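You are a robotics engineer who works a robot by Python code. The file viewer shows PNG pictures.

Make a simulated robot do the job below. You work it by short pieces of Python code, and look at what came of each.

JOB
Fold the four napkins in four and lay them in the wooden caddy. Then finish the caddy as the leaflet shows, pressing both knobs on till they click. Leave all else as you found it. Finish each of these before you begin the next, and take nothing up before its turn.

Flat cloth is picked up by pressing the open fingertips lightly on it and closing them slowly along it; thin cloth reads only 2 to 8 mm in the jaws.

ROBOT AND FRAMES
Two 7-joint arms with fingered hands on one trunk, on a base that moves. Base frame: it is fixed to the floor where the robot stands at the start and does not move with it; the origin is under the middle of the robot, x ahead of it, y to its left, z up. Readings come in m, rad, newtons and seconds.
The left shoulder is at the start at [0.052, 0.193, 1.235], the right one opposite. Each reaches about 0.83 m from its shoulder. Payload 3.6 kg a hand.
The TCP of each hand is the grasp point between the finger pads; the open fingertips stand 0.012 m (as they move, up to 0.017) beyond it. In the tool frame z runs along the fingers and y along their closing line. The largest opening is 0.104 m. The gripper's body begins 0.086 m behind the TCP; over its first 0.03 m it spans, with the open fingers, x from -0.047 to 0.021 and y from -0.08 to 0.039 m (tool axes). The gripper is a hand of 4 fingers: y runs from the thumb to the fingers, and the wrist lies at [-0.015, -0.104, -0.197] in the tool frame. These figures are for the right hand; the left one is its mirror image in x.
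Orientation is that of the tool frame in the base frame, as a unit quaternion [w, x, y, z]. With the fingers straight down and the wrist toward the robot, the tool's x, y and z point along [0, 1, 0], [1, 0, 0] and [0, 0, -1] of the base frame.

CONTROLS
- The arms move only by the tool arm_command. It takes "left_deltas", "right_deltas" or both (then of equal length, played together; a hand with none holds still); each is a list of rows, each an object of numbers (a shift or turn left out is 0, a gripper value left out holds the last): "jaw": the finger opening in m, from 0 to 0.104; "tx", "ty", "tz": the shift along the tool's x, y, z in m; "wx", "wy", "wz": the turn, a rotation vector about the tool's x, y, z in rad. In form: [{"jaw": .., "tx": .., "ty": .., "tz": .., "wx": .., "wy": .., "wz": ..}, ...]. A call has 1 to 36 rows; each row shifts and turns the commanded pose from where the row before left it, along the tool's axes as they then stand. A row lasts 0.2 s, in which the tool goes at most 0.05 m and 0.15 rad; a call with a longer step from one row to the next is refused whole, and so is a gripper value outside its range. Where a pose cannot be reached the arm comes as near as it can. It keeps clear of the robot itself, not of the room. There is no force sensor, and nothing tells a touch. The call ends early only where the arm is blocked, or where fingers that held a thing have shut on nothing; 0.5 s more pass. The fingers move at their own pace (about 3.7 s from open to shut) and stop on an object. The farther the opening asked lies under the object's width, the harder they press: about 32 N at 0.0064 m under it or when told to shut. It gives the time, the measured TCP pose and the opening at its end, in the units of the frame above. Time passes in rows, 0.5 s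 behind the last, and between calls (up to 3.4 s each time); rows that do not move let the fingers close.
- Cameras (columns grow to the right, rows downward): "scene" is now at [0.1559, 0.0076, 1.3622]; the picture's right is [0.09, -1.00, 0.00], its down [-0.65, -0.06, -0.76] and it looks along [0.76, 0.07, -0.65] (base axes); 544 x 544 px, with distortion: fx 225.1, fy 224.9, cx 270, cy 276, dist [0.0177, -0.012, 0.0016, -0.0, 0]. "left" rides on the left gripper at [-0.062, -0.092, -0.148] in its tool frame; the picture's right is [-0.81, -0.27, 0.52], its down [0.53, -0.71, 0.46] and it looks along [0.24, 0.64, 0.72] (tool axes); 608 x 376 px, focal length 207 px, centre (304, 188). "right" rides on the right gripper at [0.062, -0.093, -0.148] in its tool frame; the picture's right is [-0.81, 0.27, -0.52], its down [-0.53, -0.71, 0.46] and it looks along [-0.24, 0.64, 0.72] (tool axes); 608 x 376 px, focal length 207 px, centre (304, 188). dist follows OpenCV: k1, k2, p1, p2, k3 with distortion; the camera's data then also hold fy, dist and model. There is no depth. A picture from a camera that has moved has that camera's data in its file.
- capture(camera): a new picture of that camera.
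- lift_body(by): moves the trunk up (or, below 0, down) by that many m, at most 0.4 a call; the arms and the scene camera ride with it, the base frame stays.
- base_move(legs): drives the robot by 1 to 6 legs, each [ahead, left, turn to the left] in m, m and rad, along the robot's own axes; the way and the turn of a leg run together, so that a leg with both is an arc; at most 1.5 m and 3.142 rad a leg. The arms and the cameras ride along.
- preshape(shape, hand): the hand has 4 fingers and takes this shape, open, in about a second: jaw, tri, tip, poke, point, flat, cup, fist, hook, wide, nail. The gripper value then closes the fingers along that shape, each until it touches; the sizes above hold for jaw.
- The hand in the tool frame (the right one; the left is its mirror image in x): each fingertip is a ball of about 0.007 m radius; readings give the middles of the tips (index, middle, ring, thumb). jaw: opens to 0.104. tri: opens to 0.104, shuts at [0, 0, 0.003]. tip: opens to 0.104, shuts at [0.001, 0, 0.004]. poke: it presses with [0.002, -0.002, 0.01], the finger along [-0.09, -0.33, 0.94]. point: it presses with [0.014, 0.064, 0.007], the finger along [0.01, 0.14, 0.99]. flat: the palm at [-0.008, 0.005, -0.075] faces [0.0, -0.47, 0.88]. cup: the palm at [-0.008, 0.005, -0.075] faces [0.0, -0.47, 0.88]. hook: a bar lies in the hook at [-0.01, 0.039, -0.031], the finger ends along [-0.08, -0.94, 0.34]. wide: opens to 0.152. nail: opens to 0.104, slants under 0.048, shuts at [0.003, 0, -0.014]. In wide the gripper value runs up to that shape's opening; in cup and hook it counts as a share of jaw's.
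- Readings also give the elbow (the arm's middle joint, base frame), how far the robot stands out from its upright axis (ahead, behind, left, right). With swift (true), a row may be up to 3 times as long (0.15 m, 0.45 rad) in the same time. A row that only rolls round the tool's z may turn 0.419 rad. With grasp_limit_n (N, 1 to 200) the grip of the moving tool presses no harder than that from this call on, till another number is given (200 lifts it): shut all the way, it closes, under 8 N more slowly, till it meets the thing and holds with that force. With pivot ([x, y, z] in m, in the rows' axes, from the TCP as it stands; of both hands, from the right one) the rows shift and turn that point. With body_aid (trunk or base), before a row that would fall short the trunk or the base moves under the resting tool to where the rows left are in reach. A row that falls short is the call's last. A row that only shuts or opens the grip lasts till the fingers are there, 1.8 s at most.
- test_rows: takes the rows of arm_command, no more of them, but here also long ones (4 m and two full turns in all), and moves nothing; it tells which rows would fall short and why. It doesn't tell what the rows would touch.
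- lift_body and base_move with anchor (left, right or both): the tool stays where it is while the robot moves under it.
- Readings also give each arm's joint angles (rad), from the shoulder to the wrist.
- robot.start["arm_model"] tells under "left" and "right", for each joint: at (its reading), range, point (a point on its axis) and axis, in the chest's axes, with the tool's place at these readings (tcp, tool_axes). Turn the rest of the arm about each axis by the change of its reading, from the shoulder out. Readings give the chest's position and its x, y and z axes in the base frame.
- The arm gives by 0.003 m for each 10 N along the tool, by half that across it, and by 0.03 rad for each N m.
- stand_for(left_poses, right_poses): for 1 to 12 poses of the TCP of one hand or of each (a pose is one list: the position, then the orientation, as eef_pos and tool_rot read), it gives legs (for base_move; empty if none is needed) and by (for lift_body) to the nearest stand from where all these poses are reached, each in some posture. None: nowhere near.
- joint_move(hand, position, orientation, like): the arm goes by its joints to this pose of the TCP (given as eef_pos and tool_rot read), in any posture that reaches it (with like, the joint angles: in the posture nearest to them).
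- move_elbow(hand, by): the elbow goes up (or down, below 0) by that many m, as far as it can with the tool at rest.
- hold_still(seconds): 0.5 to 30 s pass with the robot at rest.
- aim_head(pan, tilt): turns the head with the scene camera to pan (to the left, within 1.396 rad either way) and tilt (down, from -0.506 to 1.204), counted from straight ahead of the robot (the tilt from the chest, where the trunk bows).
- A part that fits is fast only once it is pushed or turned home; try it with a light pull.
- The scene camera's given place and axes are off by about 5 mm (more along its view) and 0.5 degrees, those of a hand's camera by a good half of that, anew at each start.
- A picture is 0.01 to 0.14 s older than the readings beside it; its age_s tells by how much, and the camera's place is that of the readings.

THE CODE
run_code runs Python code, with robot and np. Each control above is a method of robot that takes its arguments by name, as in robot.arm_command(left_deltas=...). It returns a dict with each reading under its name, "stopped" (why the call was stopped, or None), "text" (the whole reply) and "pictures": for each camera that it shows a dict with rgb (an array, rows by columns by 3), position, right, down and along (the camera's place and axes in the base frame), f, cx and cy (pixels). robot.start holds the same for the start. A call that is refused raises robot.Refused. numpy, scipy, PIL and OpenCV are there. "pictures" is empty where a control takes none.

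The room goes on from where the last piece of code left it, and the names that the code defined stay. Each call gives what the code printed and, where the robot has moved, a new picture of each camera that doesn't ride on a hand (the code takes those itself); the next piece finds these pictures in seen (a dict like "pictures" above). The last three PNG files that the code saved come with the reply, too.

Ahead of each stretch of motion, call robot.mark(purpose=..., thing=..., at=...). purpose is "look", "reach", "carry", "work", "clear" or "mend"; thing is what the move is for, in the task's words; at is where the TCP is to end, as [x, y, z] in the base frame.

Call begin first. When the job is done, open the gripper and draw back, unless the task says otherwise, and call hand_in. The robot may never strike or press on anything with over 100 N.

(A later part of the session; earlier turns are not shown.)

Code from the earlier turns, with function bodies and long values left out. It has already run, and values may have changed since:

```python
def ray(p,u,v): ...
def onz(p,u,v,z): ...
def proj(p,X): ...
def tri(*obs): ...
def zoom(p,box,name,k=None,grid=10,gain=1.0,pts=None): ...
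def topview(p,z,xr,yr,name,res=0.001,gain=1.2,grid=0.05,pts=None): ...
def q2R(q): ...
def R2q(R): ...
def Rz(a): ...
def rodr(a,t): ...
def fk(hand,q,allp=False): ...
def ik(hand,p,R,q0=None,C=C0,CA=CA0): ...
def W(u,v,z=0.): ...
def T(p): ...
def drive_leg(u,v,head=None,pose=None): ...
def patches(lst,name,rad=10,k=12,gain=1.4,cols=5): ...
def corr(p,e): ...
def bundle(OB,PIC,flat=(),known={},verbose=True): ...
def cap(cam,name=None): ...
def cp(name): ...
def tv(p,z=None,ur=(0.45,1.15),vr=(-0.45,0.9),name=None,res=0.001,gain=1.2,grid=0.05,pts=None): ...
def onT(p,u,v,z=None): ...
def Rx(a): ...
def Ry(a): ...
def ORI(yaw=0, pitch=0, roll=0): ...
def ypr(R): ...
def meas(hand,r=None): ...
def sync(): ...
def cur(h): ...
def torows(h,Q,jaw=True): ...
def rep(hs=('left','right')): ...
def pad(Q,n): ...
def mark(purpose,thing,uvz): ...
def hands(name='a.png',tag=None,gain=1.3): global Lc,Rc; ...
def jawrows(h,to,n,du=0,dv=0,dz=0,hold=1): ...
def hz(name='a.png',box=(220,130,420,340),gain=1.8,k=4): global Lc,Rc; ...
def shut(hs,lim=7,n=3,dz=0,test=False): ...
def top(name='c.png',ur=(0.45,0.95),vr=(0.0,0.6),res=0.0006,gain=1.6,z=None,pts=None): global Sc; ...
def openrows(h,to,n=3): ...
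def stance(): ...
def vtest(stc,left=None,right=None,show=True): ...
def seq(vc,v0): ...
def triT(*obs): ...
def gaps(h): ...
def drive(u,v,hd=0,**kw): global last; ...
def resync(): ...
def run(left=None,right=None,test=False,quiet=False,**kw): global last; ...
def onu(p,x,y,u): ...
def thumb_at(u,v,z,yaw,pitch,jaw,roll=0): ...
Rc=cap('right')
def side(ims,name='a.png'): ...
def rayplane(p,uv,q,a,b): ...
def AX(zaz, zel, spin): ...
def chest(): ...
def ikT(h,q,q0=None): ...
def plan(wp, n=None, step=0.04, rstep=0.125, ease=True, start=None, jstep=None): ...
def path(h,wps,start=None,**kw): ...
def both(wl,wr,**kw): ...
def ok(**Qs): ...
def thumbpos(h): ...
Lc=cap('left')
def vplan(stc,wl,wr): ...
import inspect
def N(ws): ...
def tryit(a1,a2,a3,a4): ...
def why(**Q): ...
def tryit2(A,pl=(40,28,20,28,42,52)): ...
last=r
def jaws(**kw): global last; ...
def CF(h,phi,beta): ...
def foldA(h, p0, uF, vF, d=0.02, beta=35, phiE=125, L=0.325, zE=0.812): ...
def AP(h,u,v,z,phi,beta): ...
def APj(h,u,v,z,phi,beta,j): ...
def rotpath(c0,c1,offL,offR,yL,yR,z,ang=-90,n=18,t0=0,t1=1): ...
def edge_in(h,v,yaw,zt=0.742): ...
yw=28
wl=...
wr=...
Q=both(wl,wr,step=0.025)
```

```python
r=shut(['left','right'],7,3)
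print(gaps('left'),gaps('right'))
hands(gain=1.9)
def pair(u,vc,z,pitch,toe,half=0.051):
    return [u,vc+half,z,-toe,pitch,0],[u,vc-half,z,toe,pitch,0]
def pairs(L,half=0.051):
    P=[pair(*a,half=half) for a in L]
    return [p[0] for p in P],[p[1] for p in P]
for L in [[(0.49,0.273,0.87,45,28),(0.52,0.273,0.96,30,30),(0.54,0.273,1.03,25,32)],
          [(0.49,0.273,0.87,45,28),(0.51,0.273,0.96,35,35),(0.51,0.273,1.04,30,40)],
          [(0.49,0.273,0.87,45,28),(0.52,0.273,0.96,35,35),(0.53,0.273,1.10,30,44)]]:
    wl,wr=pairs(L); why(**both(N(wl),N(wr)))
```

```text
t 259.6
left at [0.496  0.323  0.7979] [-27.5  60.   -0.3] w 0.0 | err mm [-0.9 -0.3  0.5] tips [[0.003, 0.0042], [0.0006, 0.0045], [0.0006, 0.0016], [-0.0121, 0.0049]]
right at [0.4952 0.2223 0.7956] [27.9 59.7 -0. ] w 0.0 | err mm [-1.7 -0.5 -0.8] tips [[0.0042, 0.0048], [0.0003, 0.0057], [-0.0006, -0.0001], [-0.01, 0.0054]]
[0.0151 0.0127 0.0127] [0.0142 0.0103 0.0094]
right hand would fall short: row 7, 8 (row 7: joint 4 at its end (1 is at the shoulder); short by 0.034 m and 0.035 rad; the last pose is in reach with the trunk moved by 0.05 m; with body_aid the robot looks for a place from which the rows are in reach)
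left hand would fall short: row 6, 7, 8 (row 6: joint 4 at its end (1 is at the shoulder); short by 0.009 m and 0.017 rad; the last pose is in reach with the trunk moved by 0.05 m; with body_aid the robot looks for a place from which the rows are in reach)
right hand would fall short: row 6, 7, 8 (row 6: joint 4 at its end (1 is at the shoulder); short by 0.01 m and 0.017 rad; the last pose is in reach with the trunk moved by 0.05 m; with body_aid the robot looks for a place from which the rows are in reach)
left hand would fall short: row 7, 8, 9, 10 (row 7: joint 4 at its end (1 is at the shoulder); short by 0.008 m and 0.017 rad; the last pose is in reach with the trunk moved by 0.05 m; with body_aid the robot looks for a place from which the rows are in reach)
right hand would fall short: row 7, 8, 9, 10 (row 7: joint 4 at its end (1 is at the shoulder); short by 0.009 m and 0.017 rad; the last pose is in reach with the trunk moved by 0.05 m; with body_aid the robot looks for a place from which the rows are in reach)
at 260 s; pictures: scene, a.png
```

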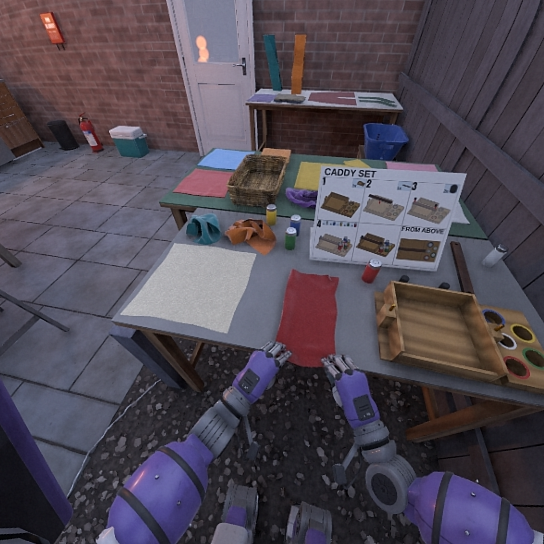

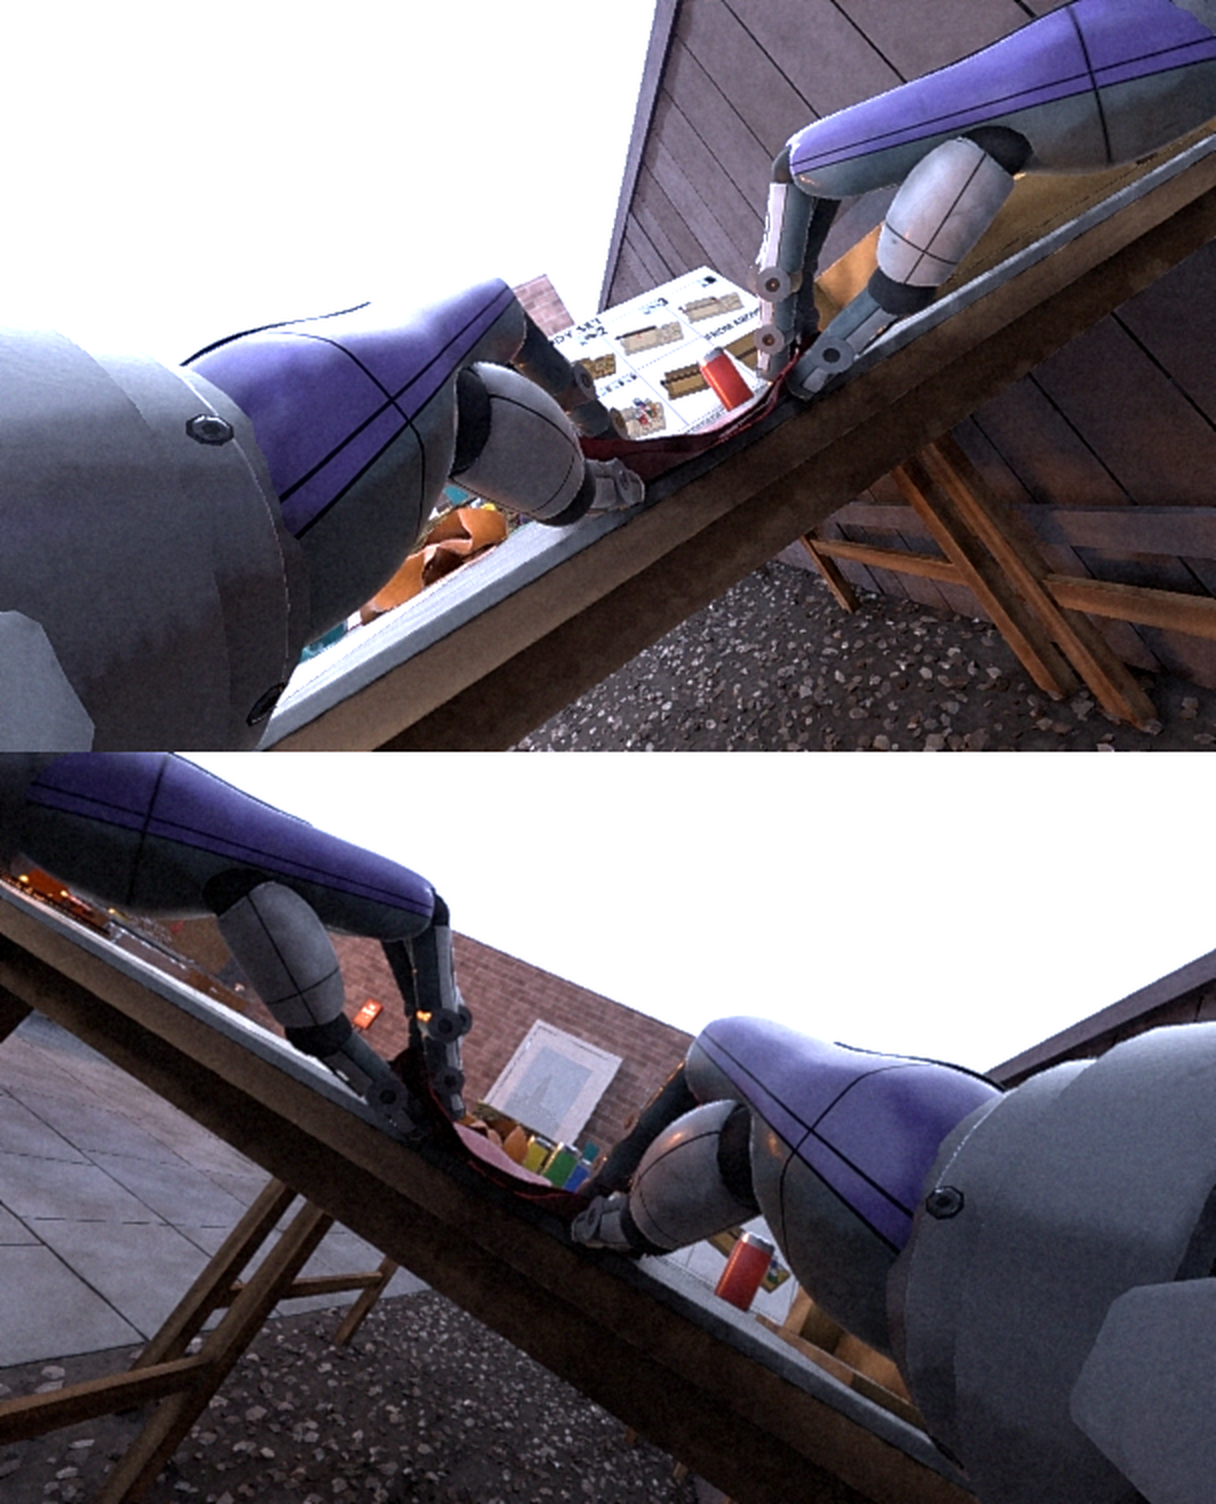

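```python
for L in [[(0.505,0.273,0.86,45,28),(0.55,0.273,0.96,30,28),(0.578,0.273,1.09,25,32)],
          [(0.505,0.273,0.86,45,28),(0.55,0.273,0.96,30,32),(0.578,0.273,1.09,25,40)],
          [(0.505,0.273,0.86,45,28),(0.56,0.273,0.96,25,30),(0.60,0.273,1.09,15,30)]]:
    wl,wr=pairs(L); why(**both(N(wl),N(wr)))
VC=-0.046
for stc in [(0.02,0.15,0),(0.02,0.10,0)]:
  for toe in (28,38):
    L=[(0.483,stc[1]-0.01,1.09,25,toe),(0.485,VC,1.07,25,toe),(0.60,VC,1.02,22,toe),(0.76,VC,0.94,25,25),(0.715,VC,0.93,22,25),(0.655,VC,0.875,30,25),(0.60,VC,0.835,40,25)]
    wl,wr=pairs(L); print(stc,toe); _=vplan(stc,wl,wr)
```

```text
every row is in reach
every row is in reach
every row is in reach
(0.02, 0.15, 0) 28
left hand would fall short: row 5 (row 5: the arm is stretched; short by 0.004 m and 0.0 rad; another posture of the arm reaches the last pose; with body_aid the robot looks for a place from which the rows are in reach)
(0.02, 0.15, 0) 38
left hand would fall short: row 5 (row 5: the arm is stretched; short by 0.004 m and 0.0 rad; another posture of the arm reaches the last pose; with body_aid the robot looks for a place from which the rows are in reach)
(0.02, 0.1, 0) 28
every row is in reach
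(0.02, 0.1, 0) 38
every row is in reach
at 260 s; pictures: scene
```

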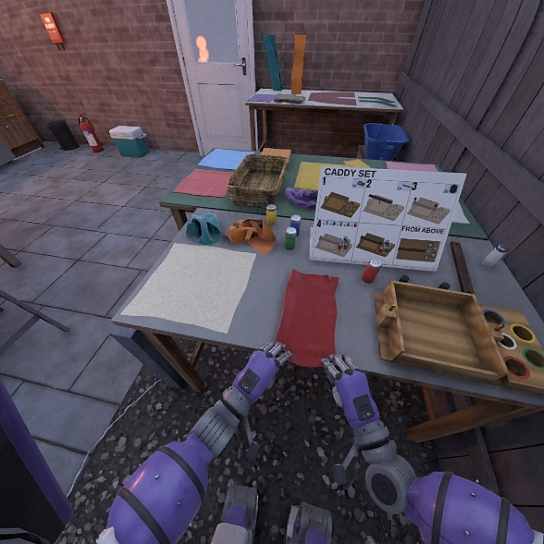

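```python
L=[(0.492,0.273,0.815,56,28),(0.505,0.273,0.87,45,28),(0.55,0.273,0.96,30,28),(0.578,0.273,1.09,25,28)]
wl,wr=pairs(L,half=0.052)
mark('carry','red napkin',(0.60,0.005,0.835))
r=run(**both(N(wl),N(wr),step=0.035))
print(gaps('left'),gaps('right'),T(np.array(last['right_elbow'])),last['stands out'])
Sc=cap('scene'); zoom(Sc,(200,150,420,400),'c.png',k=4,gain=1.4); hands()
```

```text
t 262.2
left at [0.5784 0.3257 1.0901] [-28.1  24.9  -0.2] w 0.0 | err mm [0.4 0.7 0.1] tips [[0.0036, 0.0034], [0.0017, 0.0049], [0.0002, -0.0001], [-0.0121, 0.0049]]
right at [0.5786 0.2216 1.0898] [28.  25.2 -0. ] w 0.0 | err mm [ 0.6  0.6 -0.2] tips [[0.0057, 0.0052], [0.0018, 0.0043], [-0.0006, -0.0001], [-0.0088, 0.0042]]
[0.0157 0.0138 0.0123] [0.0145 0.0106 0.0082] [ 0.35698293 -0.14389856  1.144     ] [0.5, 0.26, 0.37, 0.5]
at 264 s; pictures: scene, c.png, a.png
```

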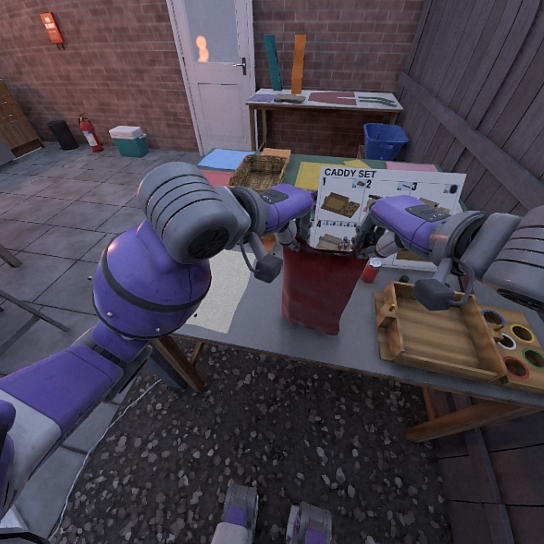

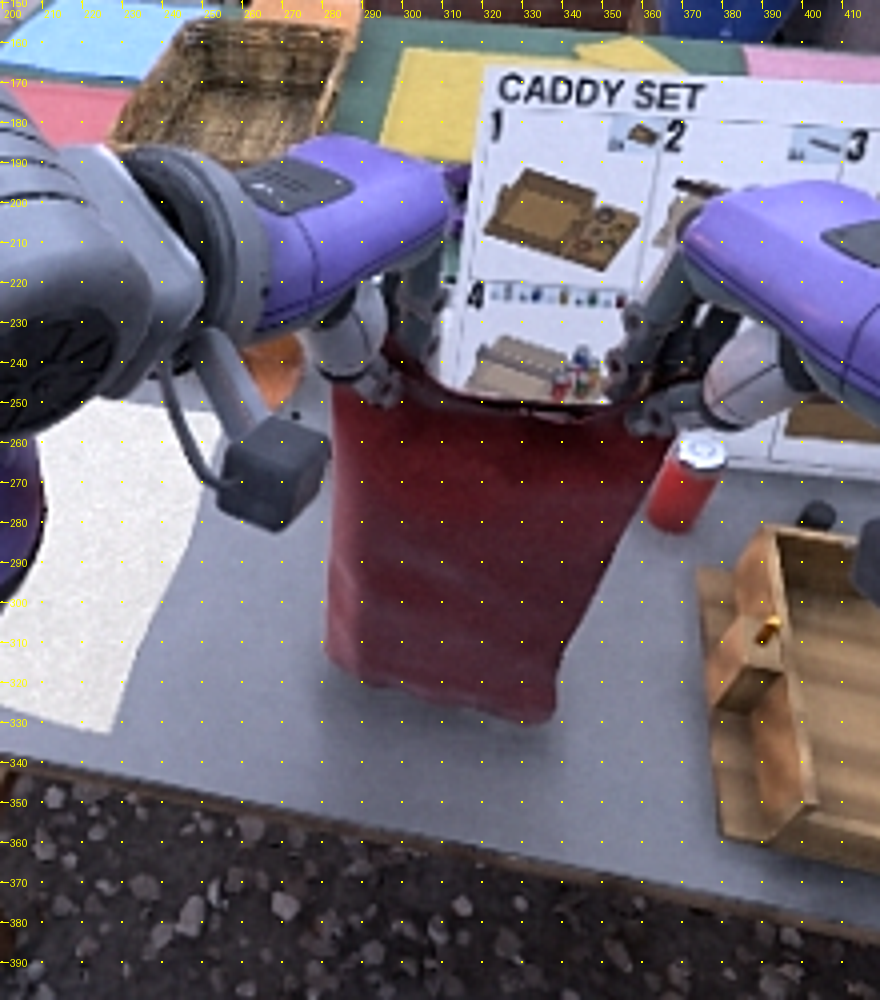

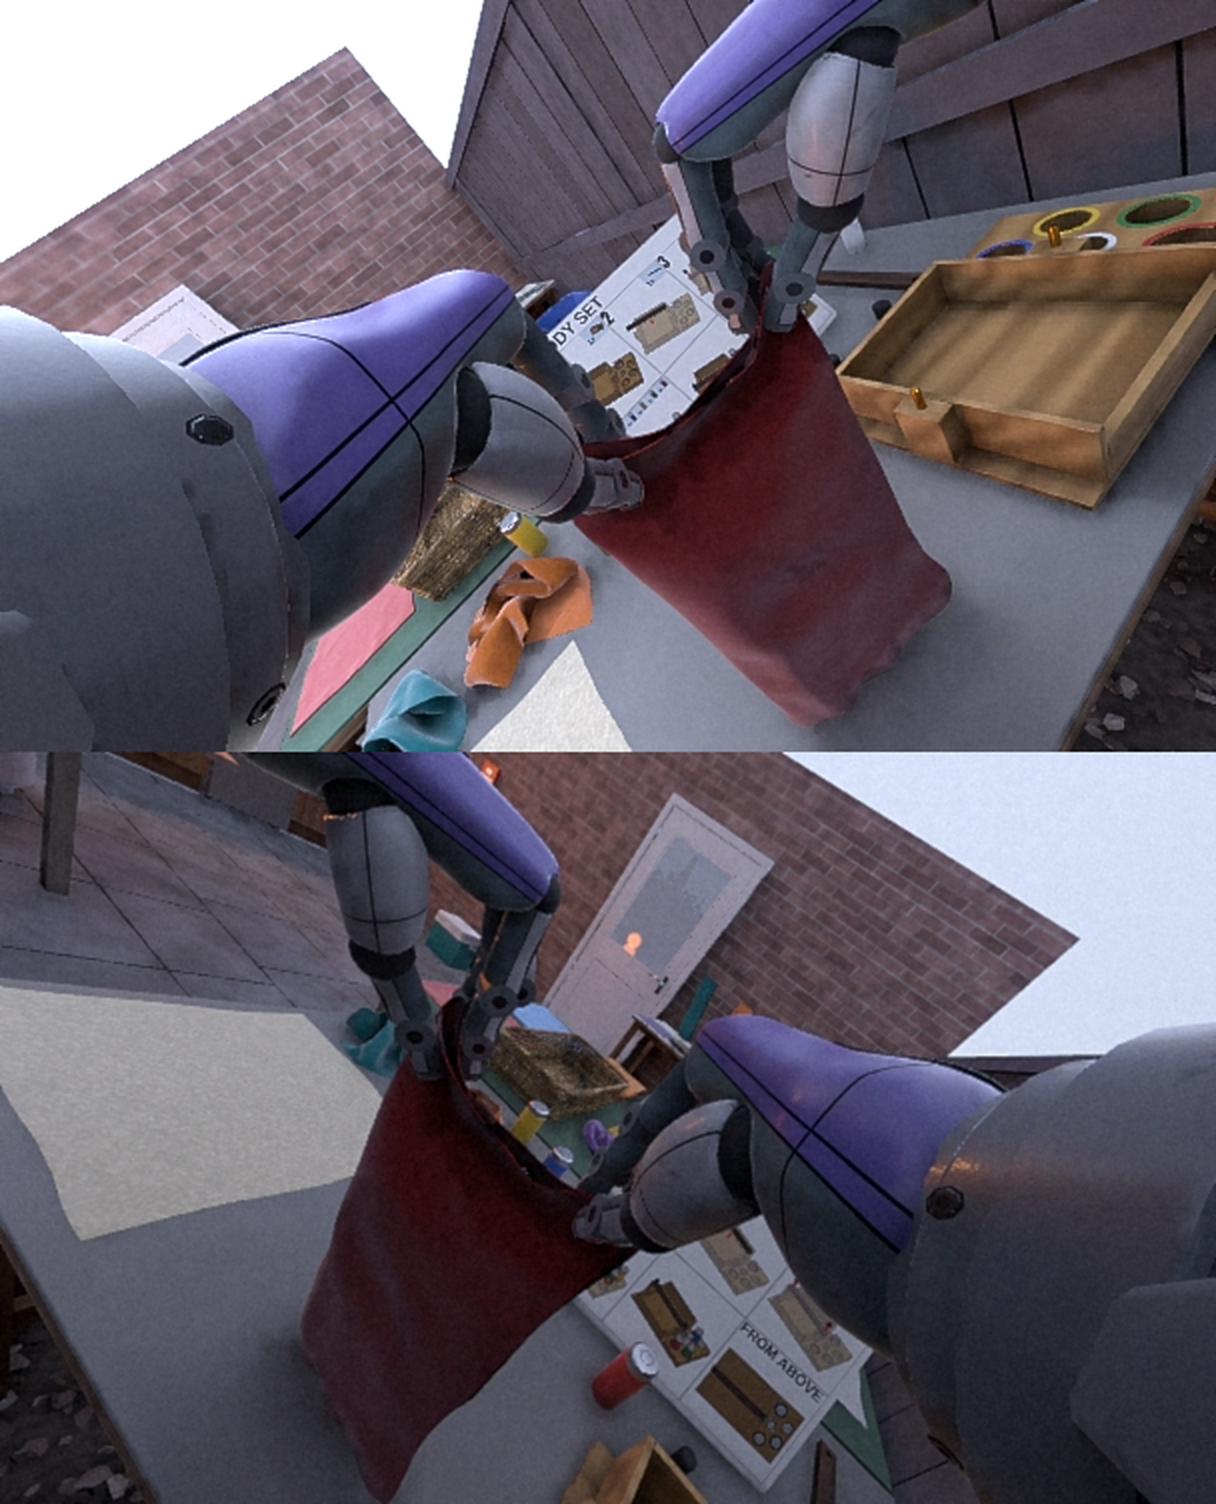

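```python
zoom(Sc,(380,0,544,544),'c.png',k=2.5 if False else 2,gain=2.0,grid=20)
zoom(Lc,(230,0,608,140),'a.png',k=3,gain=2.0,grid=20)
for x,y in [(432,470),(437,540),(428,420)]: print(onT(Sc,x,y,0.0))
print('bottom',triT((Lc,403,363),(Rc,152,292),(Sc,281,314)),triT((Lc,475,293),(Rc,193,374),(Sc,337,329)))
```

```text
[ 0.4323 -0.3948  0.    ]
[ 0.2055 -0.3659  0.    ]
[ 0.636  -0.4238  0.    ]
bottom (array([0.6201, 0.351 , 0.7562]), [0.0032, 0.008, 0.0101]) (array([0.5758, 0.2007, 0.8079]), [0.0062, 0.0037, 0.0067])
at 264 s; pictures: c.png, a.png
```

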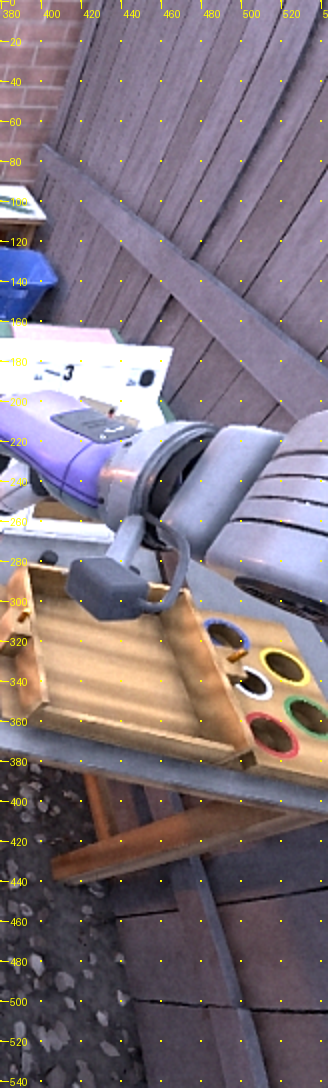

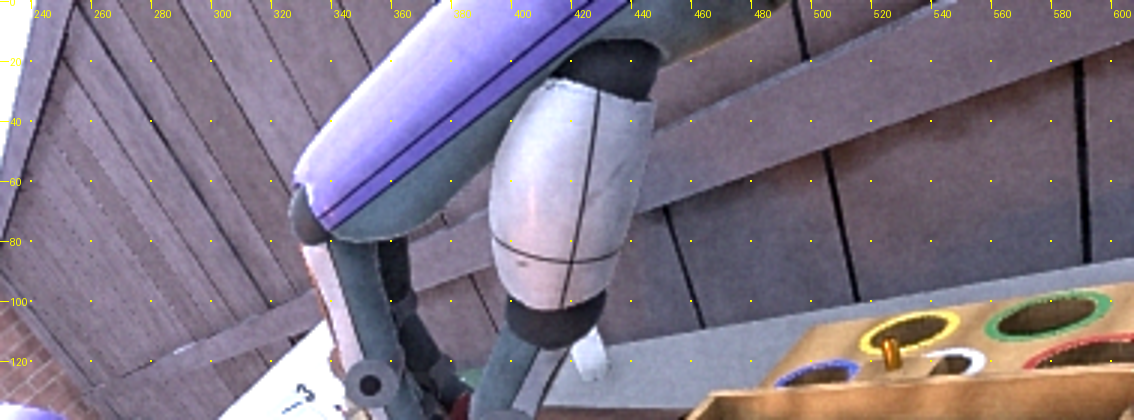

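```python
print([onT(Sc,x,y,0.0) for x,y in [(438,458),(446,500),(452,540)]])
for stc in [(0.05,0.17,0),(0.05,0.19,-10),(0.04,0.21,-15)]:
    L=[(0.475,0.12,0.98,35,28),(0.475,VC,0.90,40,24),(0.56,VC,0.92,35,24),(0.66,VC,0.935,28,24),(0.76,VC,0.94,25,24),(0.715,VC,0.93,22,24),(0.655,VC,0.875,30,24),(0.60,VC,0.835,40,24)]
    wl,wr=pairs(L); print(stc); _=vplan(stc,wl,wr)
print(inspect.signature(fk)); print(ikT('right',list(cur('right')))); print(last['right_joint angles'])
```

```text
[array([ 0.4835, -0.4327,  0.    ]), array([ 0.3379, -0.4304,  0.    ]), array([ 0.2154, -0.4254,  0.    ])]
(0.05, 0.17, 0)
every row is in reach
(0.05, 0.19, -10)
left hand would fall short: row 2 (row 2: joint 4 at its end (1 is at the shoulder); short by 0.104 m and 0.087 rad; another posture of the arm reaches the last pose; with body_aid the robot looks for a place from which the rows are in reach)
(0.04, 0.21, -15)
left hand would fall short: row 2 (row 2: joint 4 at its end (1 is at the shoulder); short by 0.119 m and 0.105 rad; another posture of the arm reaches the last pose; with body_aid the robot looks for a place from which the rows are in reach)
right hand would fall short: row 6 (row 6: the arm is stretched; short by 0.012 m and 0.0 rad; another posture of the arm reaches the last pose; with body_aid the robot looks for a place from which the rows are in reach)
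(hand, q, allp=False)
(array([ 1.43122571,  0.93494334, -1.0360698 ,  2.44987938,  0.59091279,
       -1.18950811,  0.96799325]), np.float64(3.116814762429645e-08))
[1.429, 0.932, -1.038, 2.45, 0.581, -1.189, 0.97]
at 264 s; pictures: scene
```

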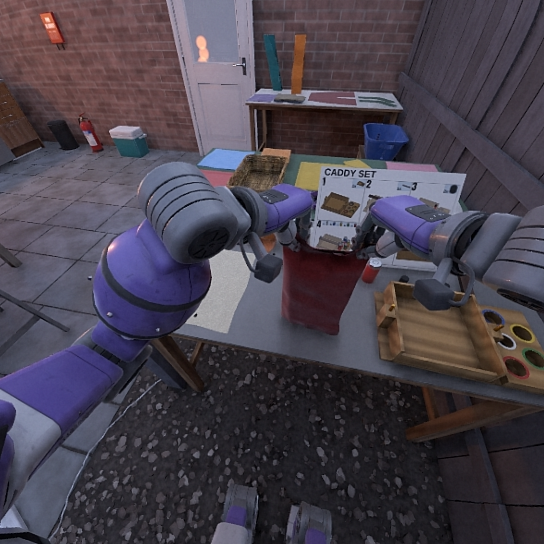

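```python
r=drive(0.02,0.18,0)
print(cur('left'),cur('right'))
L=[(0.475,0.13,1.0,32,27),(0.468,0.06,0.93,40,24)]
wl,wr=pairs(L,half=0.052); Q=both(N(wl),N(wr),step=0.035); why(**Q)
if ok(**Q):
    r=run(**Q); print(T(np.array(last['right_elbow'])),last['stands out'])
    L=[(0.468,VC,0.92,40,24),(0.56,VC,0.93,36,24),(0.66,VC,0.94,32,24),(0.76,VC,0.94,32,24),(0.715,VC,0.93,26,24),(0.655,VC,0.875,32,24),(0.60,VC,0.835,40,24)]
    wl,wr=pairs(L,half=0.052); Q=both(N(wl),N(wr)); why(**Q)
    Sc=cap('scene'); zoom(Sc,(280,180,520,420),'c.png',k=4,gain=1.4); hands()
```

```text
stopped None stance [ 0.019  0.184 -0.172] t 265.9
[  0.48327938   0.2256329    1.0899     -28.12683729  25.03359497
  -0.15101463   0.        ] [ 0.48233315  0.12123771  1.0897     27.86408083 25.11214464 -0.06252916
  0.        ]
every row is in reach
t 268.8
left at [0.4676 0.1119 0.9298] [-24.1  39.8   0.2] w 0.0 | err mm [-0.4 -0.1 -0.2] tips [[0.0013, 0.0038], [0.0012, 0.006], [0.0002, -0.0001], [-0.0133, 0.0056]]
right at [0.4675 0.008  0.9295] [23.9 39.8  0.3] w 0.0 | err mm [-0.5 -0.  -0.5] tips [[0.0051, 0.0051], [0.0013, 0.0051], [-0.0006, -0.0001], [-0.0088, 0.0042]]
[ 0.10778757 -0.29548577  1.115     ] [0.47, 0.26, 0.3, 0.55]
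every row is in reach
at 270 s; pictures: scene, c.png, a.png
```

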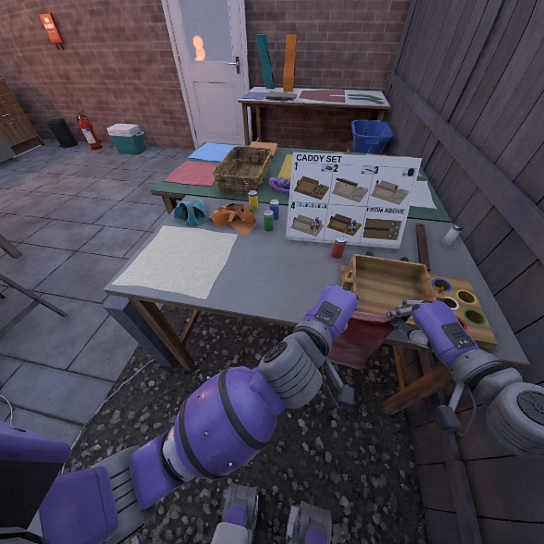

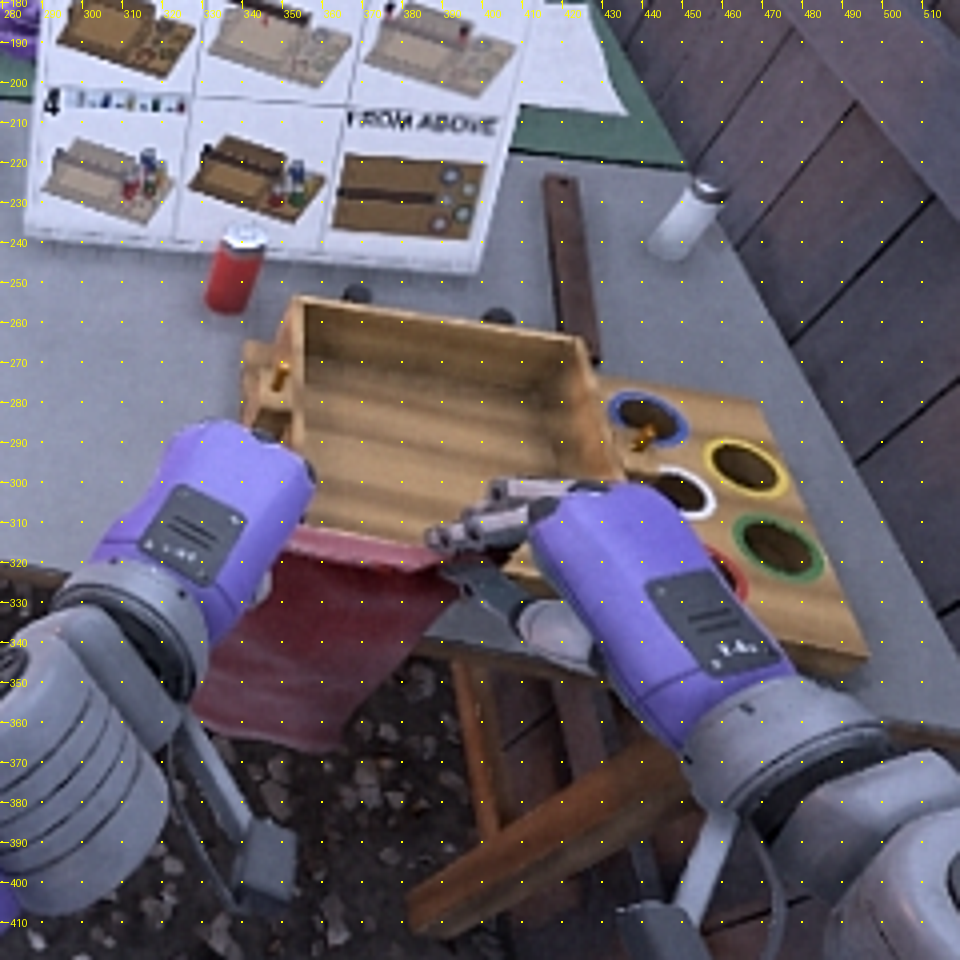

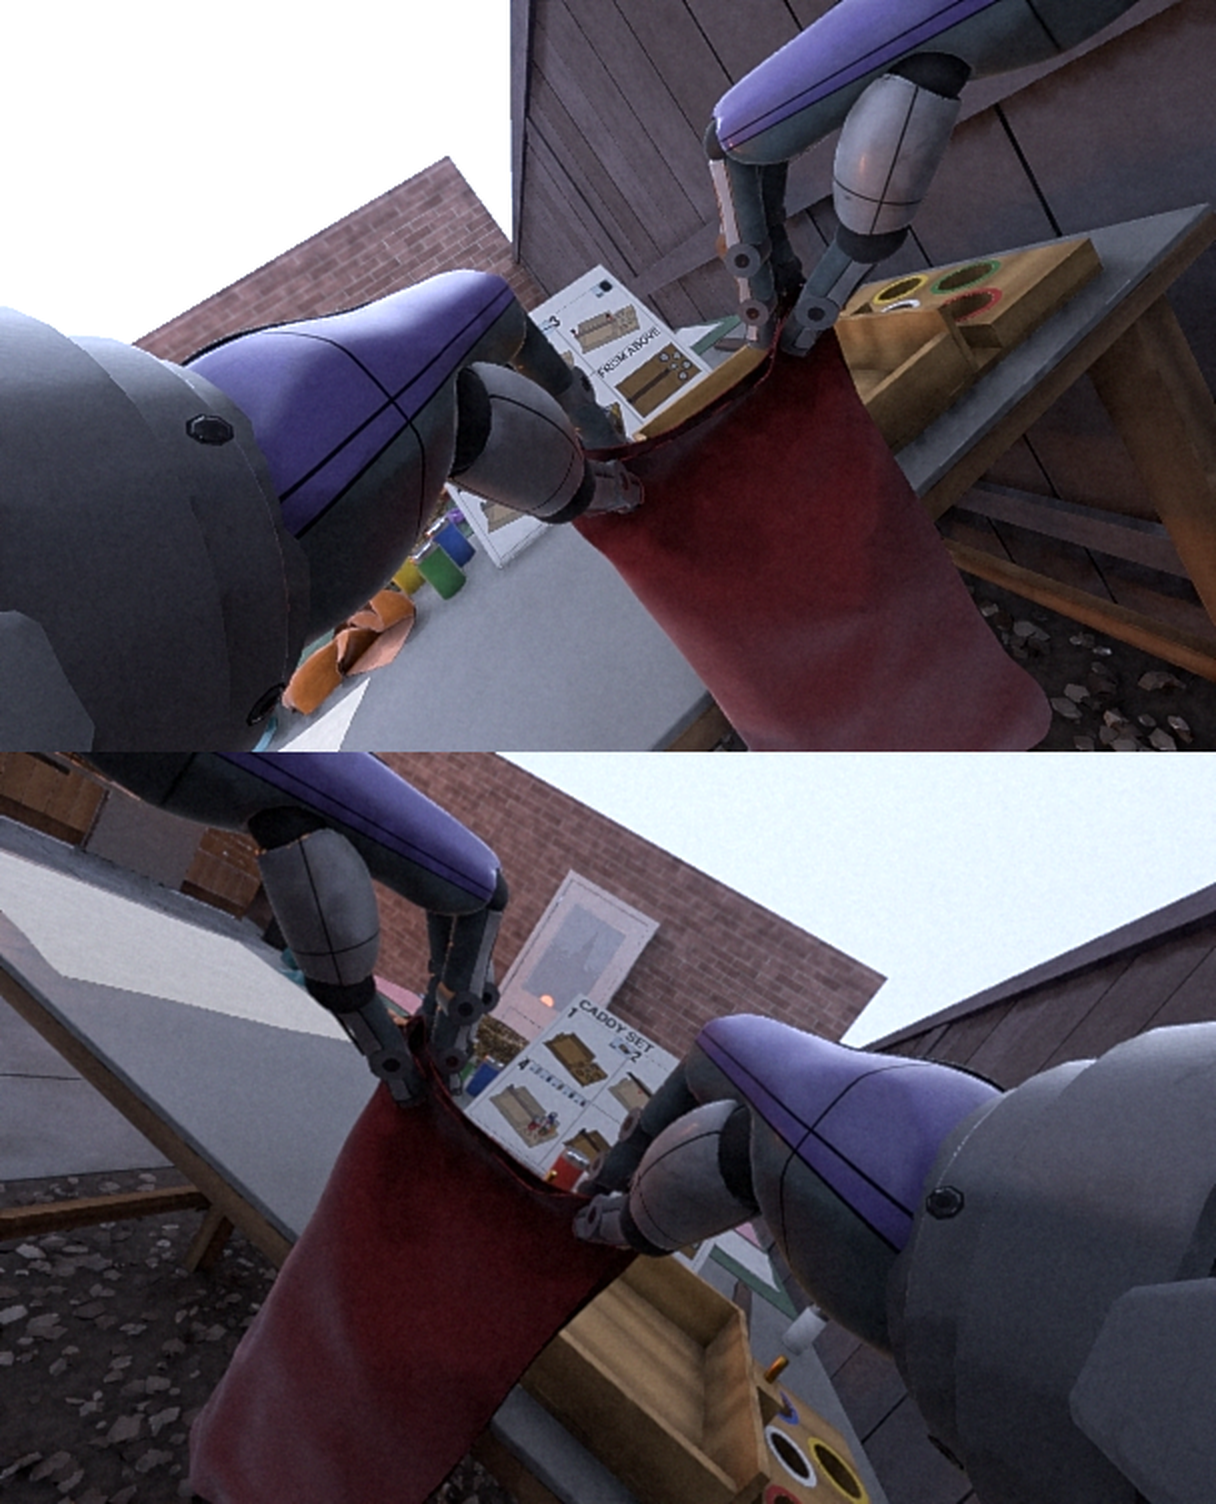

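```python
r=robot.move_elbow(hand='right',by=-0.15); last=r
print(r['stopped'],T(np.array(last['right_elbow'])),last['stands out'],last['right_joint angles'])
L=[(0.468,0.0,0.92,42,22)]
wl,wr=pairs(L,half=0.052); Q=both(N(wl),N(wr),step=0.03); why(**Q)
r=run(**Q); print(T(np.array(last['right_elbow'])),last['stands out'])
```

```text
None [ 0.00861458 -0.15765719  0.967     ] [0.47, 0.26, 0.3, 0.41] [0.031, 0.501, 0.026, 2.234, 0.775, -0.501, -0.272]
every row is in reach
t 273.9
left at [0.4673 0.0519 0.9198] [-22.1  41.8  -0.2] w 0.0 | err mm [-0.7 -0.1 -0.2] tips [[0.0013, 0.0038], [0.0012, 0.006], [0.0002, -0.0001], [-0.0133, 0.0056]]
right at [ 0.4675 -0.0522  0.9197] [22.3 41.7 -0.2] w 0.0 | err mm [-0.5 -0.2 -0.3] tips [[0.0051, 0.0051], [0.0013, 0.0051], [-0.0006, -0.0001], [-0.0088, 0.0042]]
[-0.00104932 -0.21690758  1.013     ] [0.47, 0.26, 0.26, 0.48]
at 274 s; pictures: scene
```

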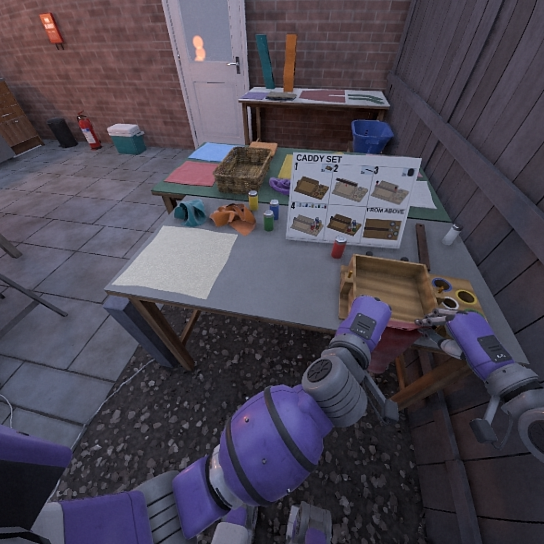

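```python
def pairs2(L,half=0.052):
    return N([[u,vc+half,z,-tl,p,0] for u,vc,z,p,tl,tr in L]),N([[u,vc-half,z,tr,p,0] for u,vc,z,p,tl,tr in L])
wl,wr=pairs2([(0.48,VC,0.92,42,28,12),(0.56,VC,0.93,38,28,12)])
r=run(**both(wl,wr,step=0.03)); print(T(np.array(last['right_elbow'])),last['stands out'])
wl,wr=pairs2([(0.66,VC,0.94,32,28,12),(0.76,VC,0.94,32,28,14),(0.715,VC,0.93,26,28,14),(0.655,VC,0.875,32,28,14),(0.60,VC,0.835,40,28,14)])
why(**both(wl,wr))
Sc=cap('scene'); zoom(Sc,(280,180,520,420),'c.png',k=4,gain=1.4); hands()
```

```text
t 276.1
left at [0.5602 0.0057 0.9294] [-27.9  38.1   0. ] w 0.0 | err mm [ 0.2 -0.3 -0.6] tips [[0.0029, 0.0046], [0.0022, 0.0046], [0.0002, -0.0001], [-0.0116, 0.0056]]
right at [ 0.5596 -0.0975  0.93  ] [12.1 37.8  0. ] w 0.0 | err mm [-0.4  0.5  0. ] tips [[0.0051, 0.0051], [0.0013, 0.0051], [-0.0006, -0.0001], [-0.0088, 0.0042]]
[ 0.08119989 -0.16689691  0.964     ] [0.57, 0.26, 0.26, 0.43]
left hand would fall short: row 6 (row 6: the arm is stretched; short by 0.01 m and 0.0 rad; another posture of the arm reaches the last pose; with body_aid the robot looks for a place from which the rows are in reach)
at 277 s; pictures: scene, c.png, a.png
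```

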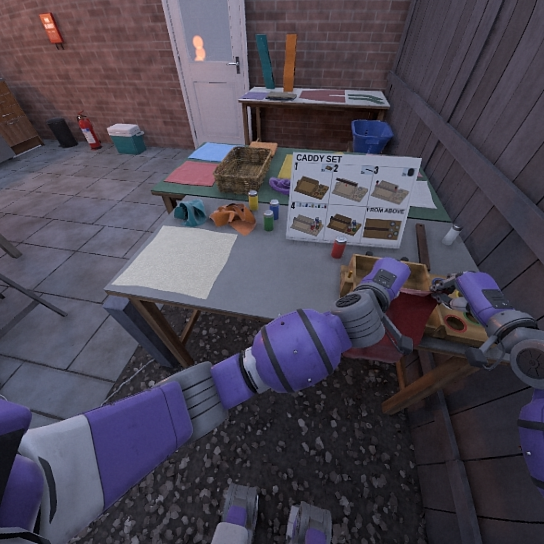

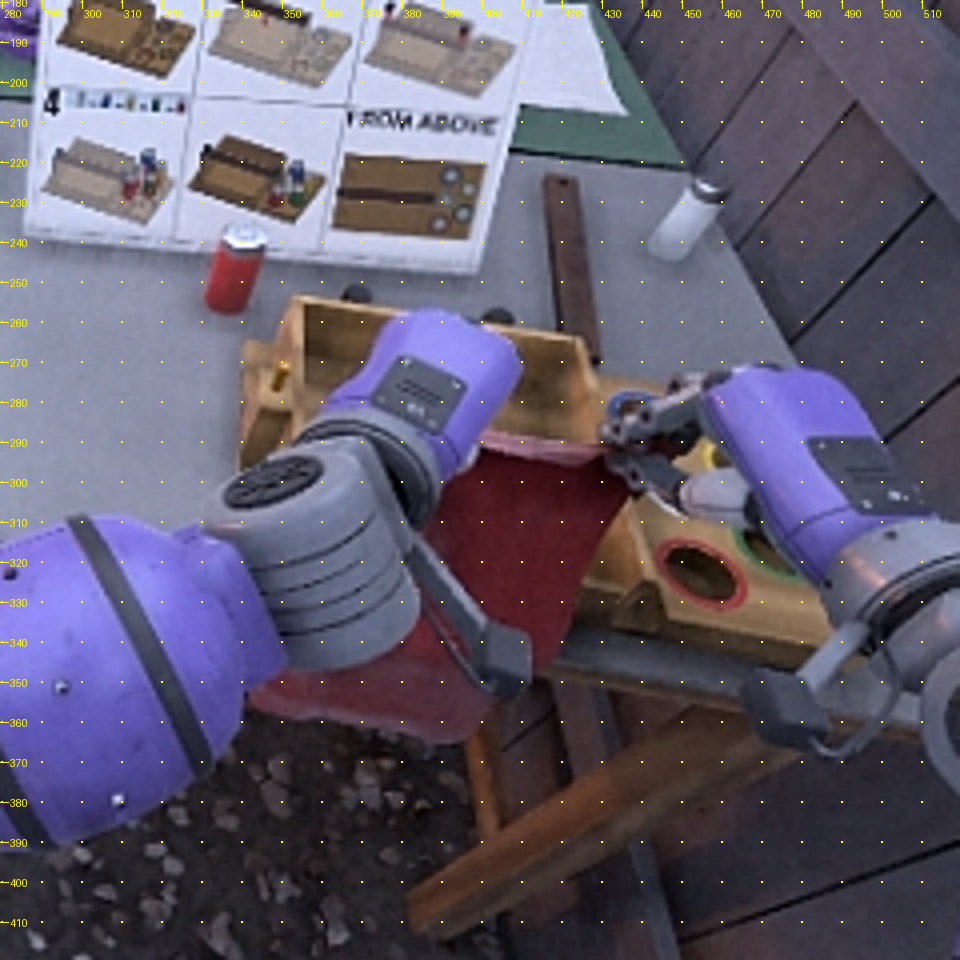

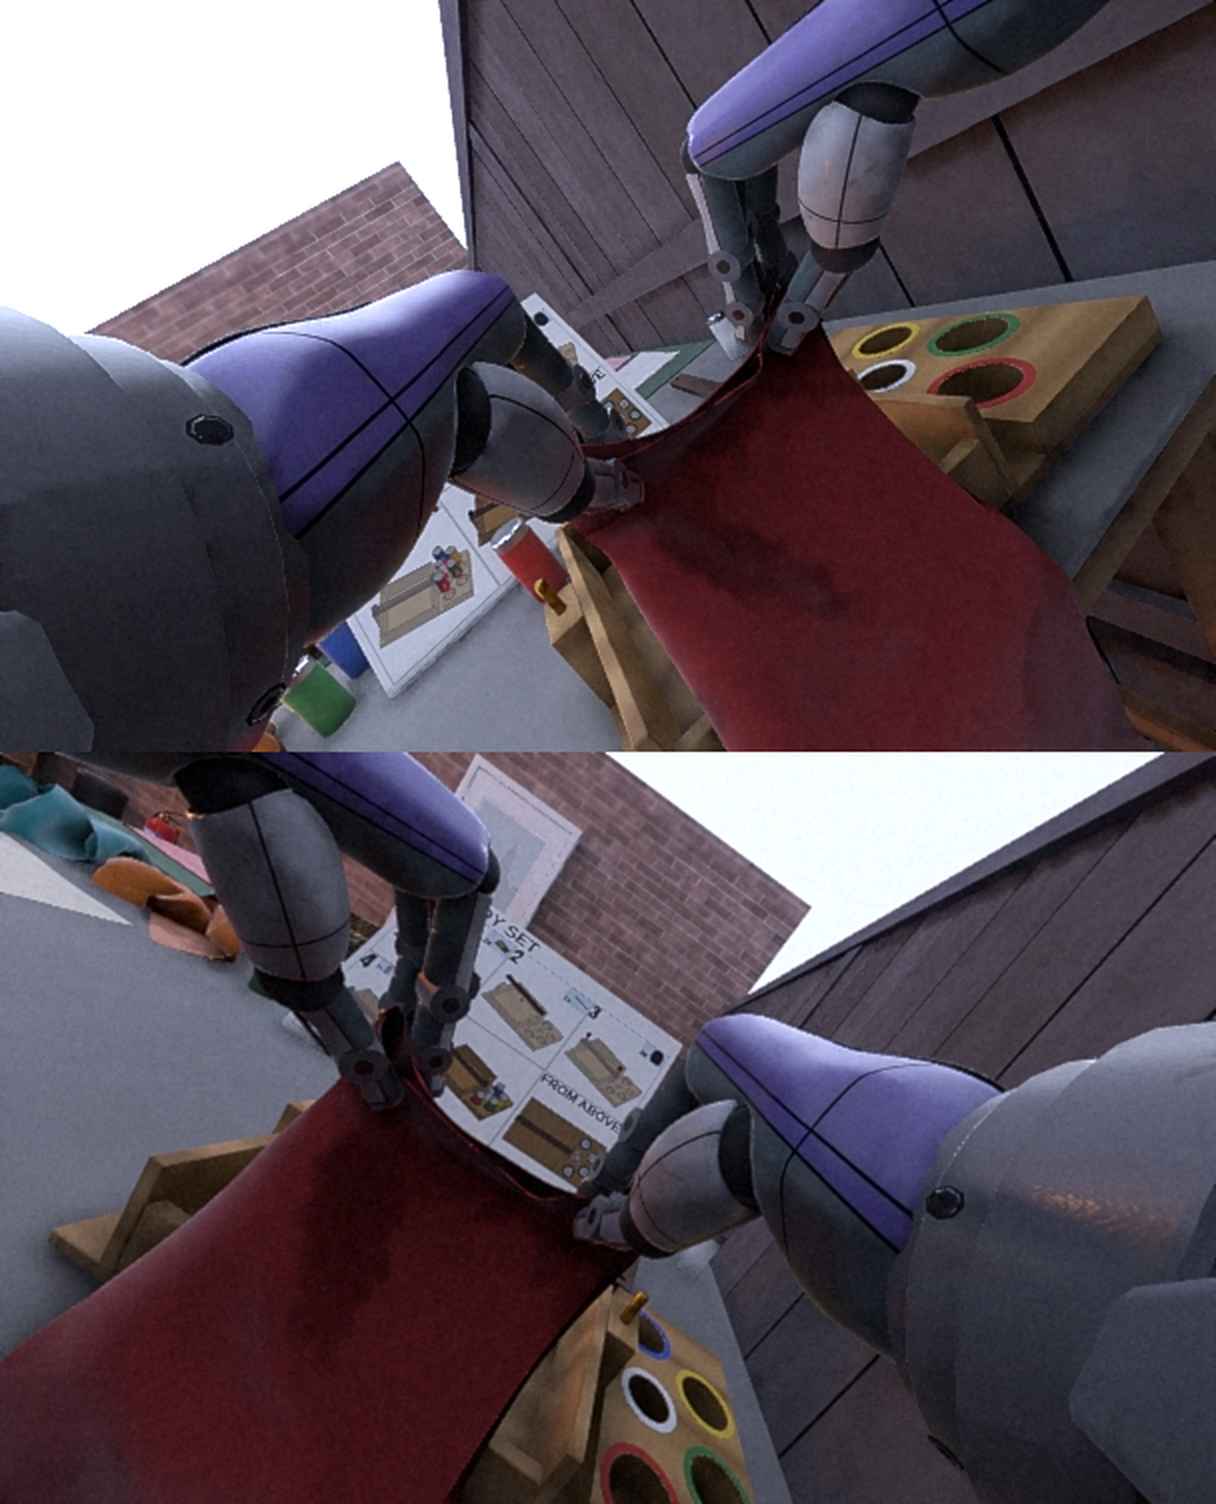

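```python
wl,wr=pairs2([(0.65,VC,0.938,34,28,12),(0.735,VC,0.94,34,30,14)])
r=run(**both(wl,wr,step=0.025)); print(T(np.array(last['right_elbow'])),last['stands out'])
Sc=cap('scene'); zoom(Sc,(280,180,520,420),'c.png',k=4,gain=1.4); hands(gain=1.6)
```

```text
t 279.2
left at [0.7355 0.006  0.9398] [-29.8  34.   -0.1] w 0.0 | err mm [ 0.5 -0.  -0.2] tips [[0.0023, 0.004], [0.0013, 0.0043], [0.0002, -0.0001], [-0.012, 0.0058]]
right at [ 0.7351 -0.0978  0.9406] [14.2 34.1 -0.2] w 0.0 | err mm [0.1 0.2 0.6] tips [[0.0062, 0.0056], [0.0013, 0.0051], [-0.0006, -0.0001], [-0.0078, 0.0042]]
[ 0.25979775 -0.13999331  1.018     ] [0.74, 0.26, 0.26, 0.42]
at 280 s; pictures: scene, c.png, a.png
```

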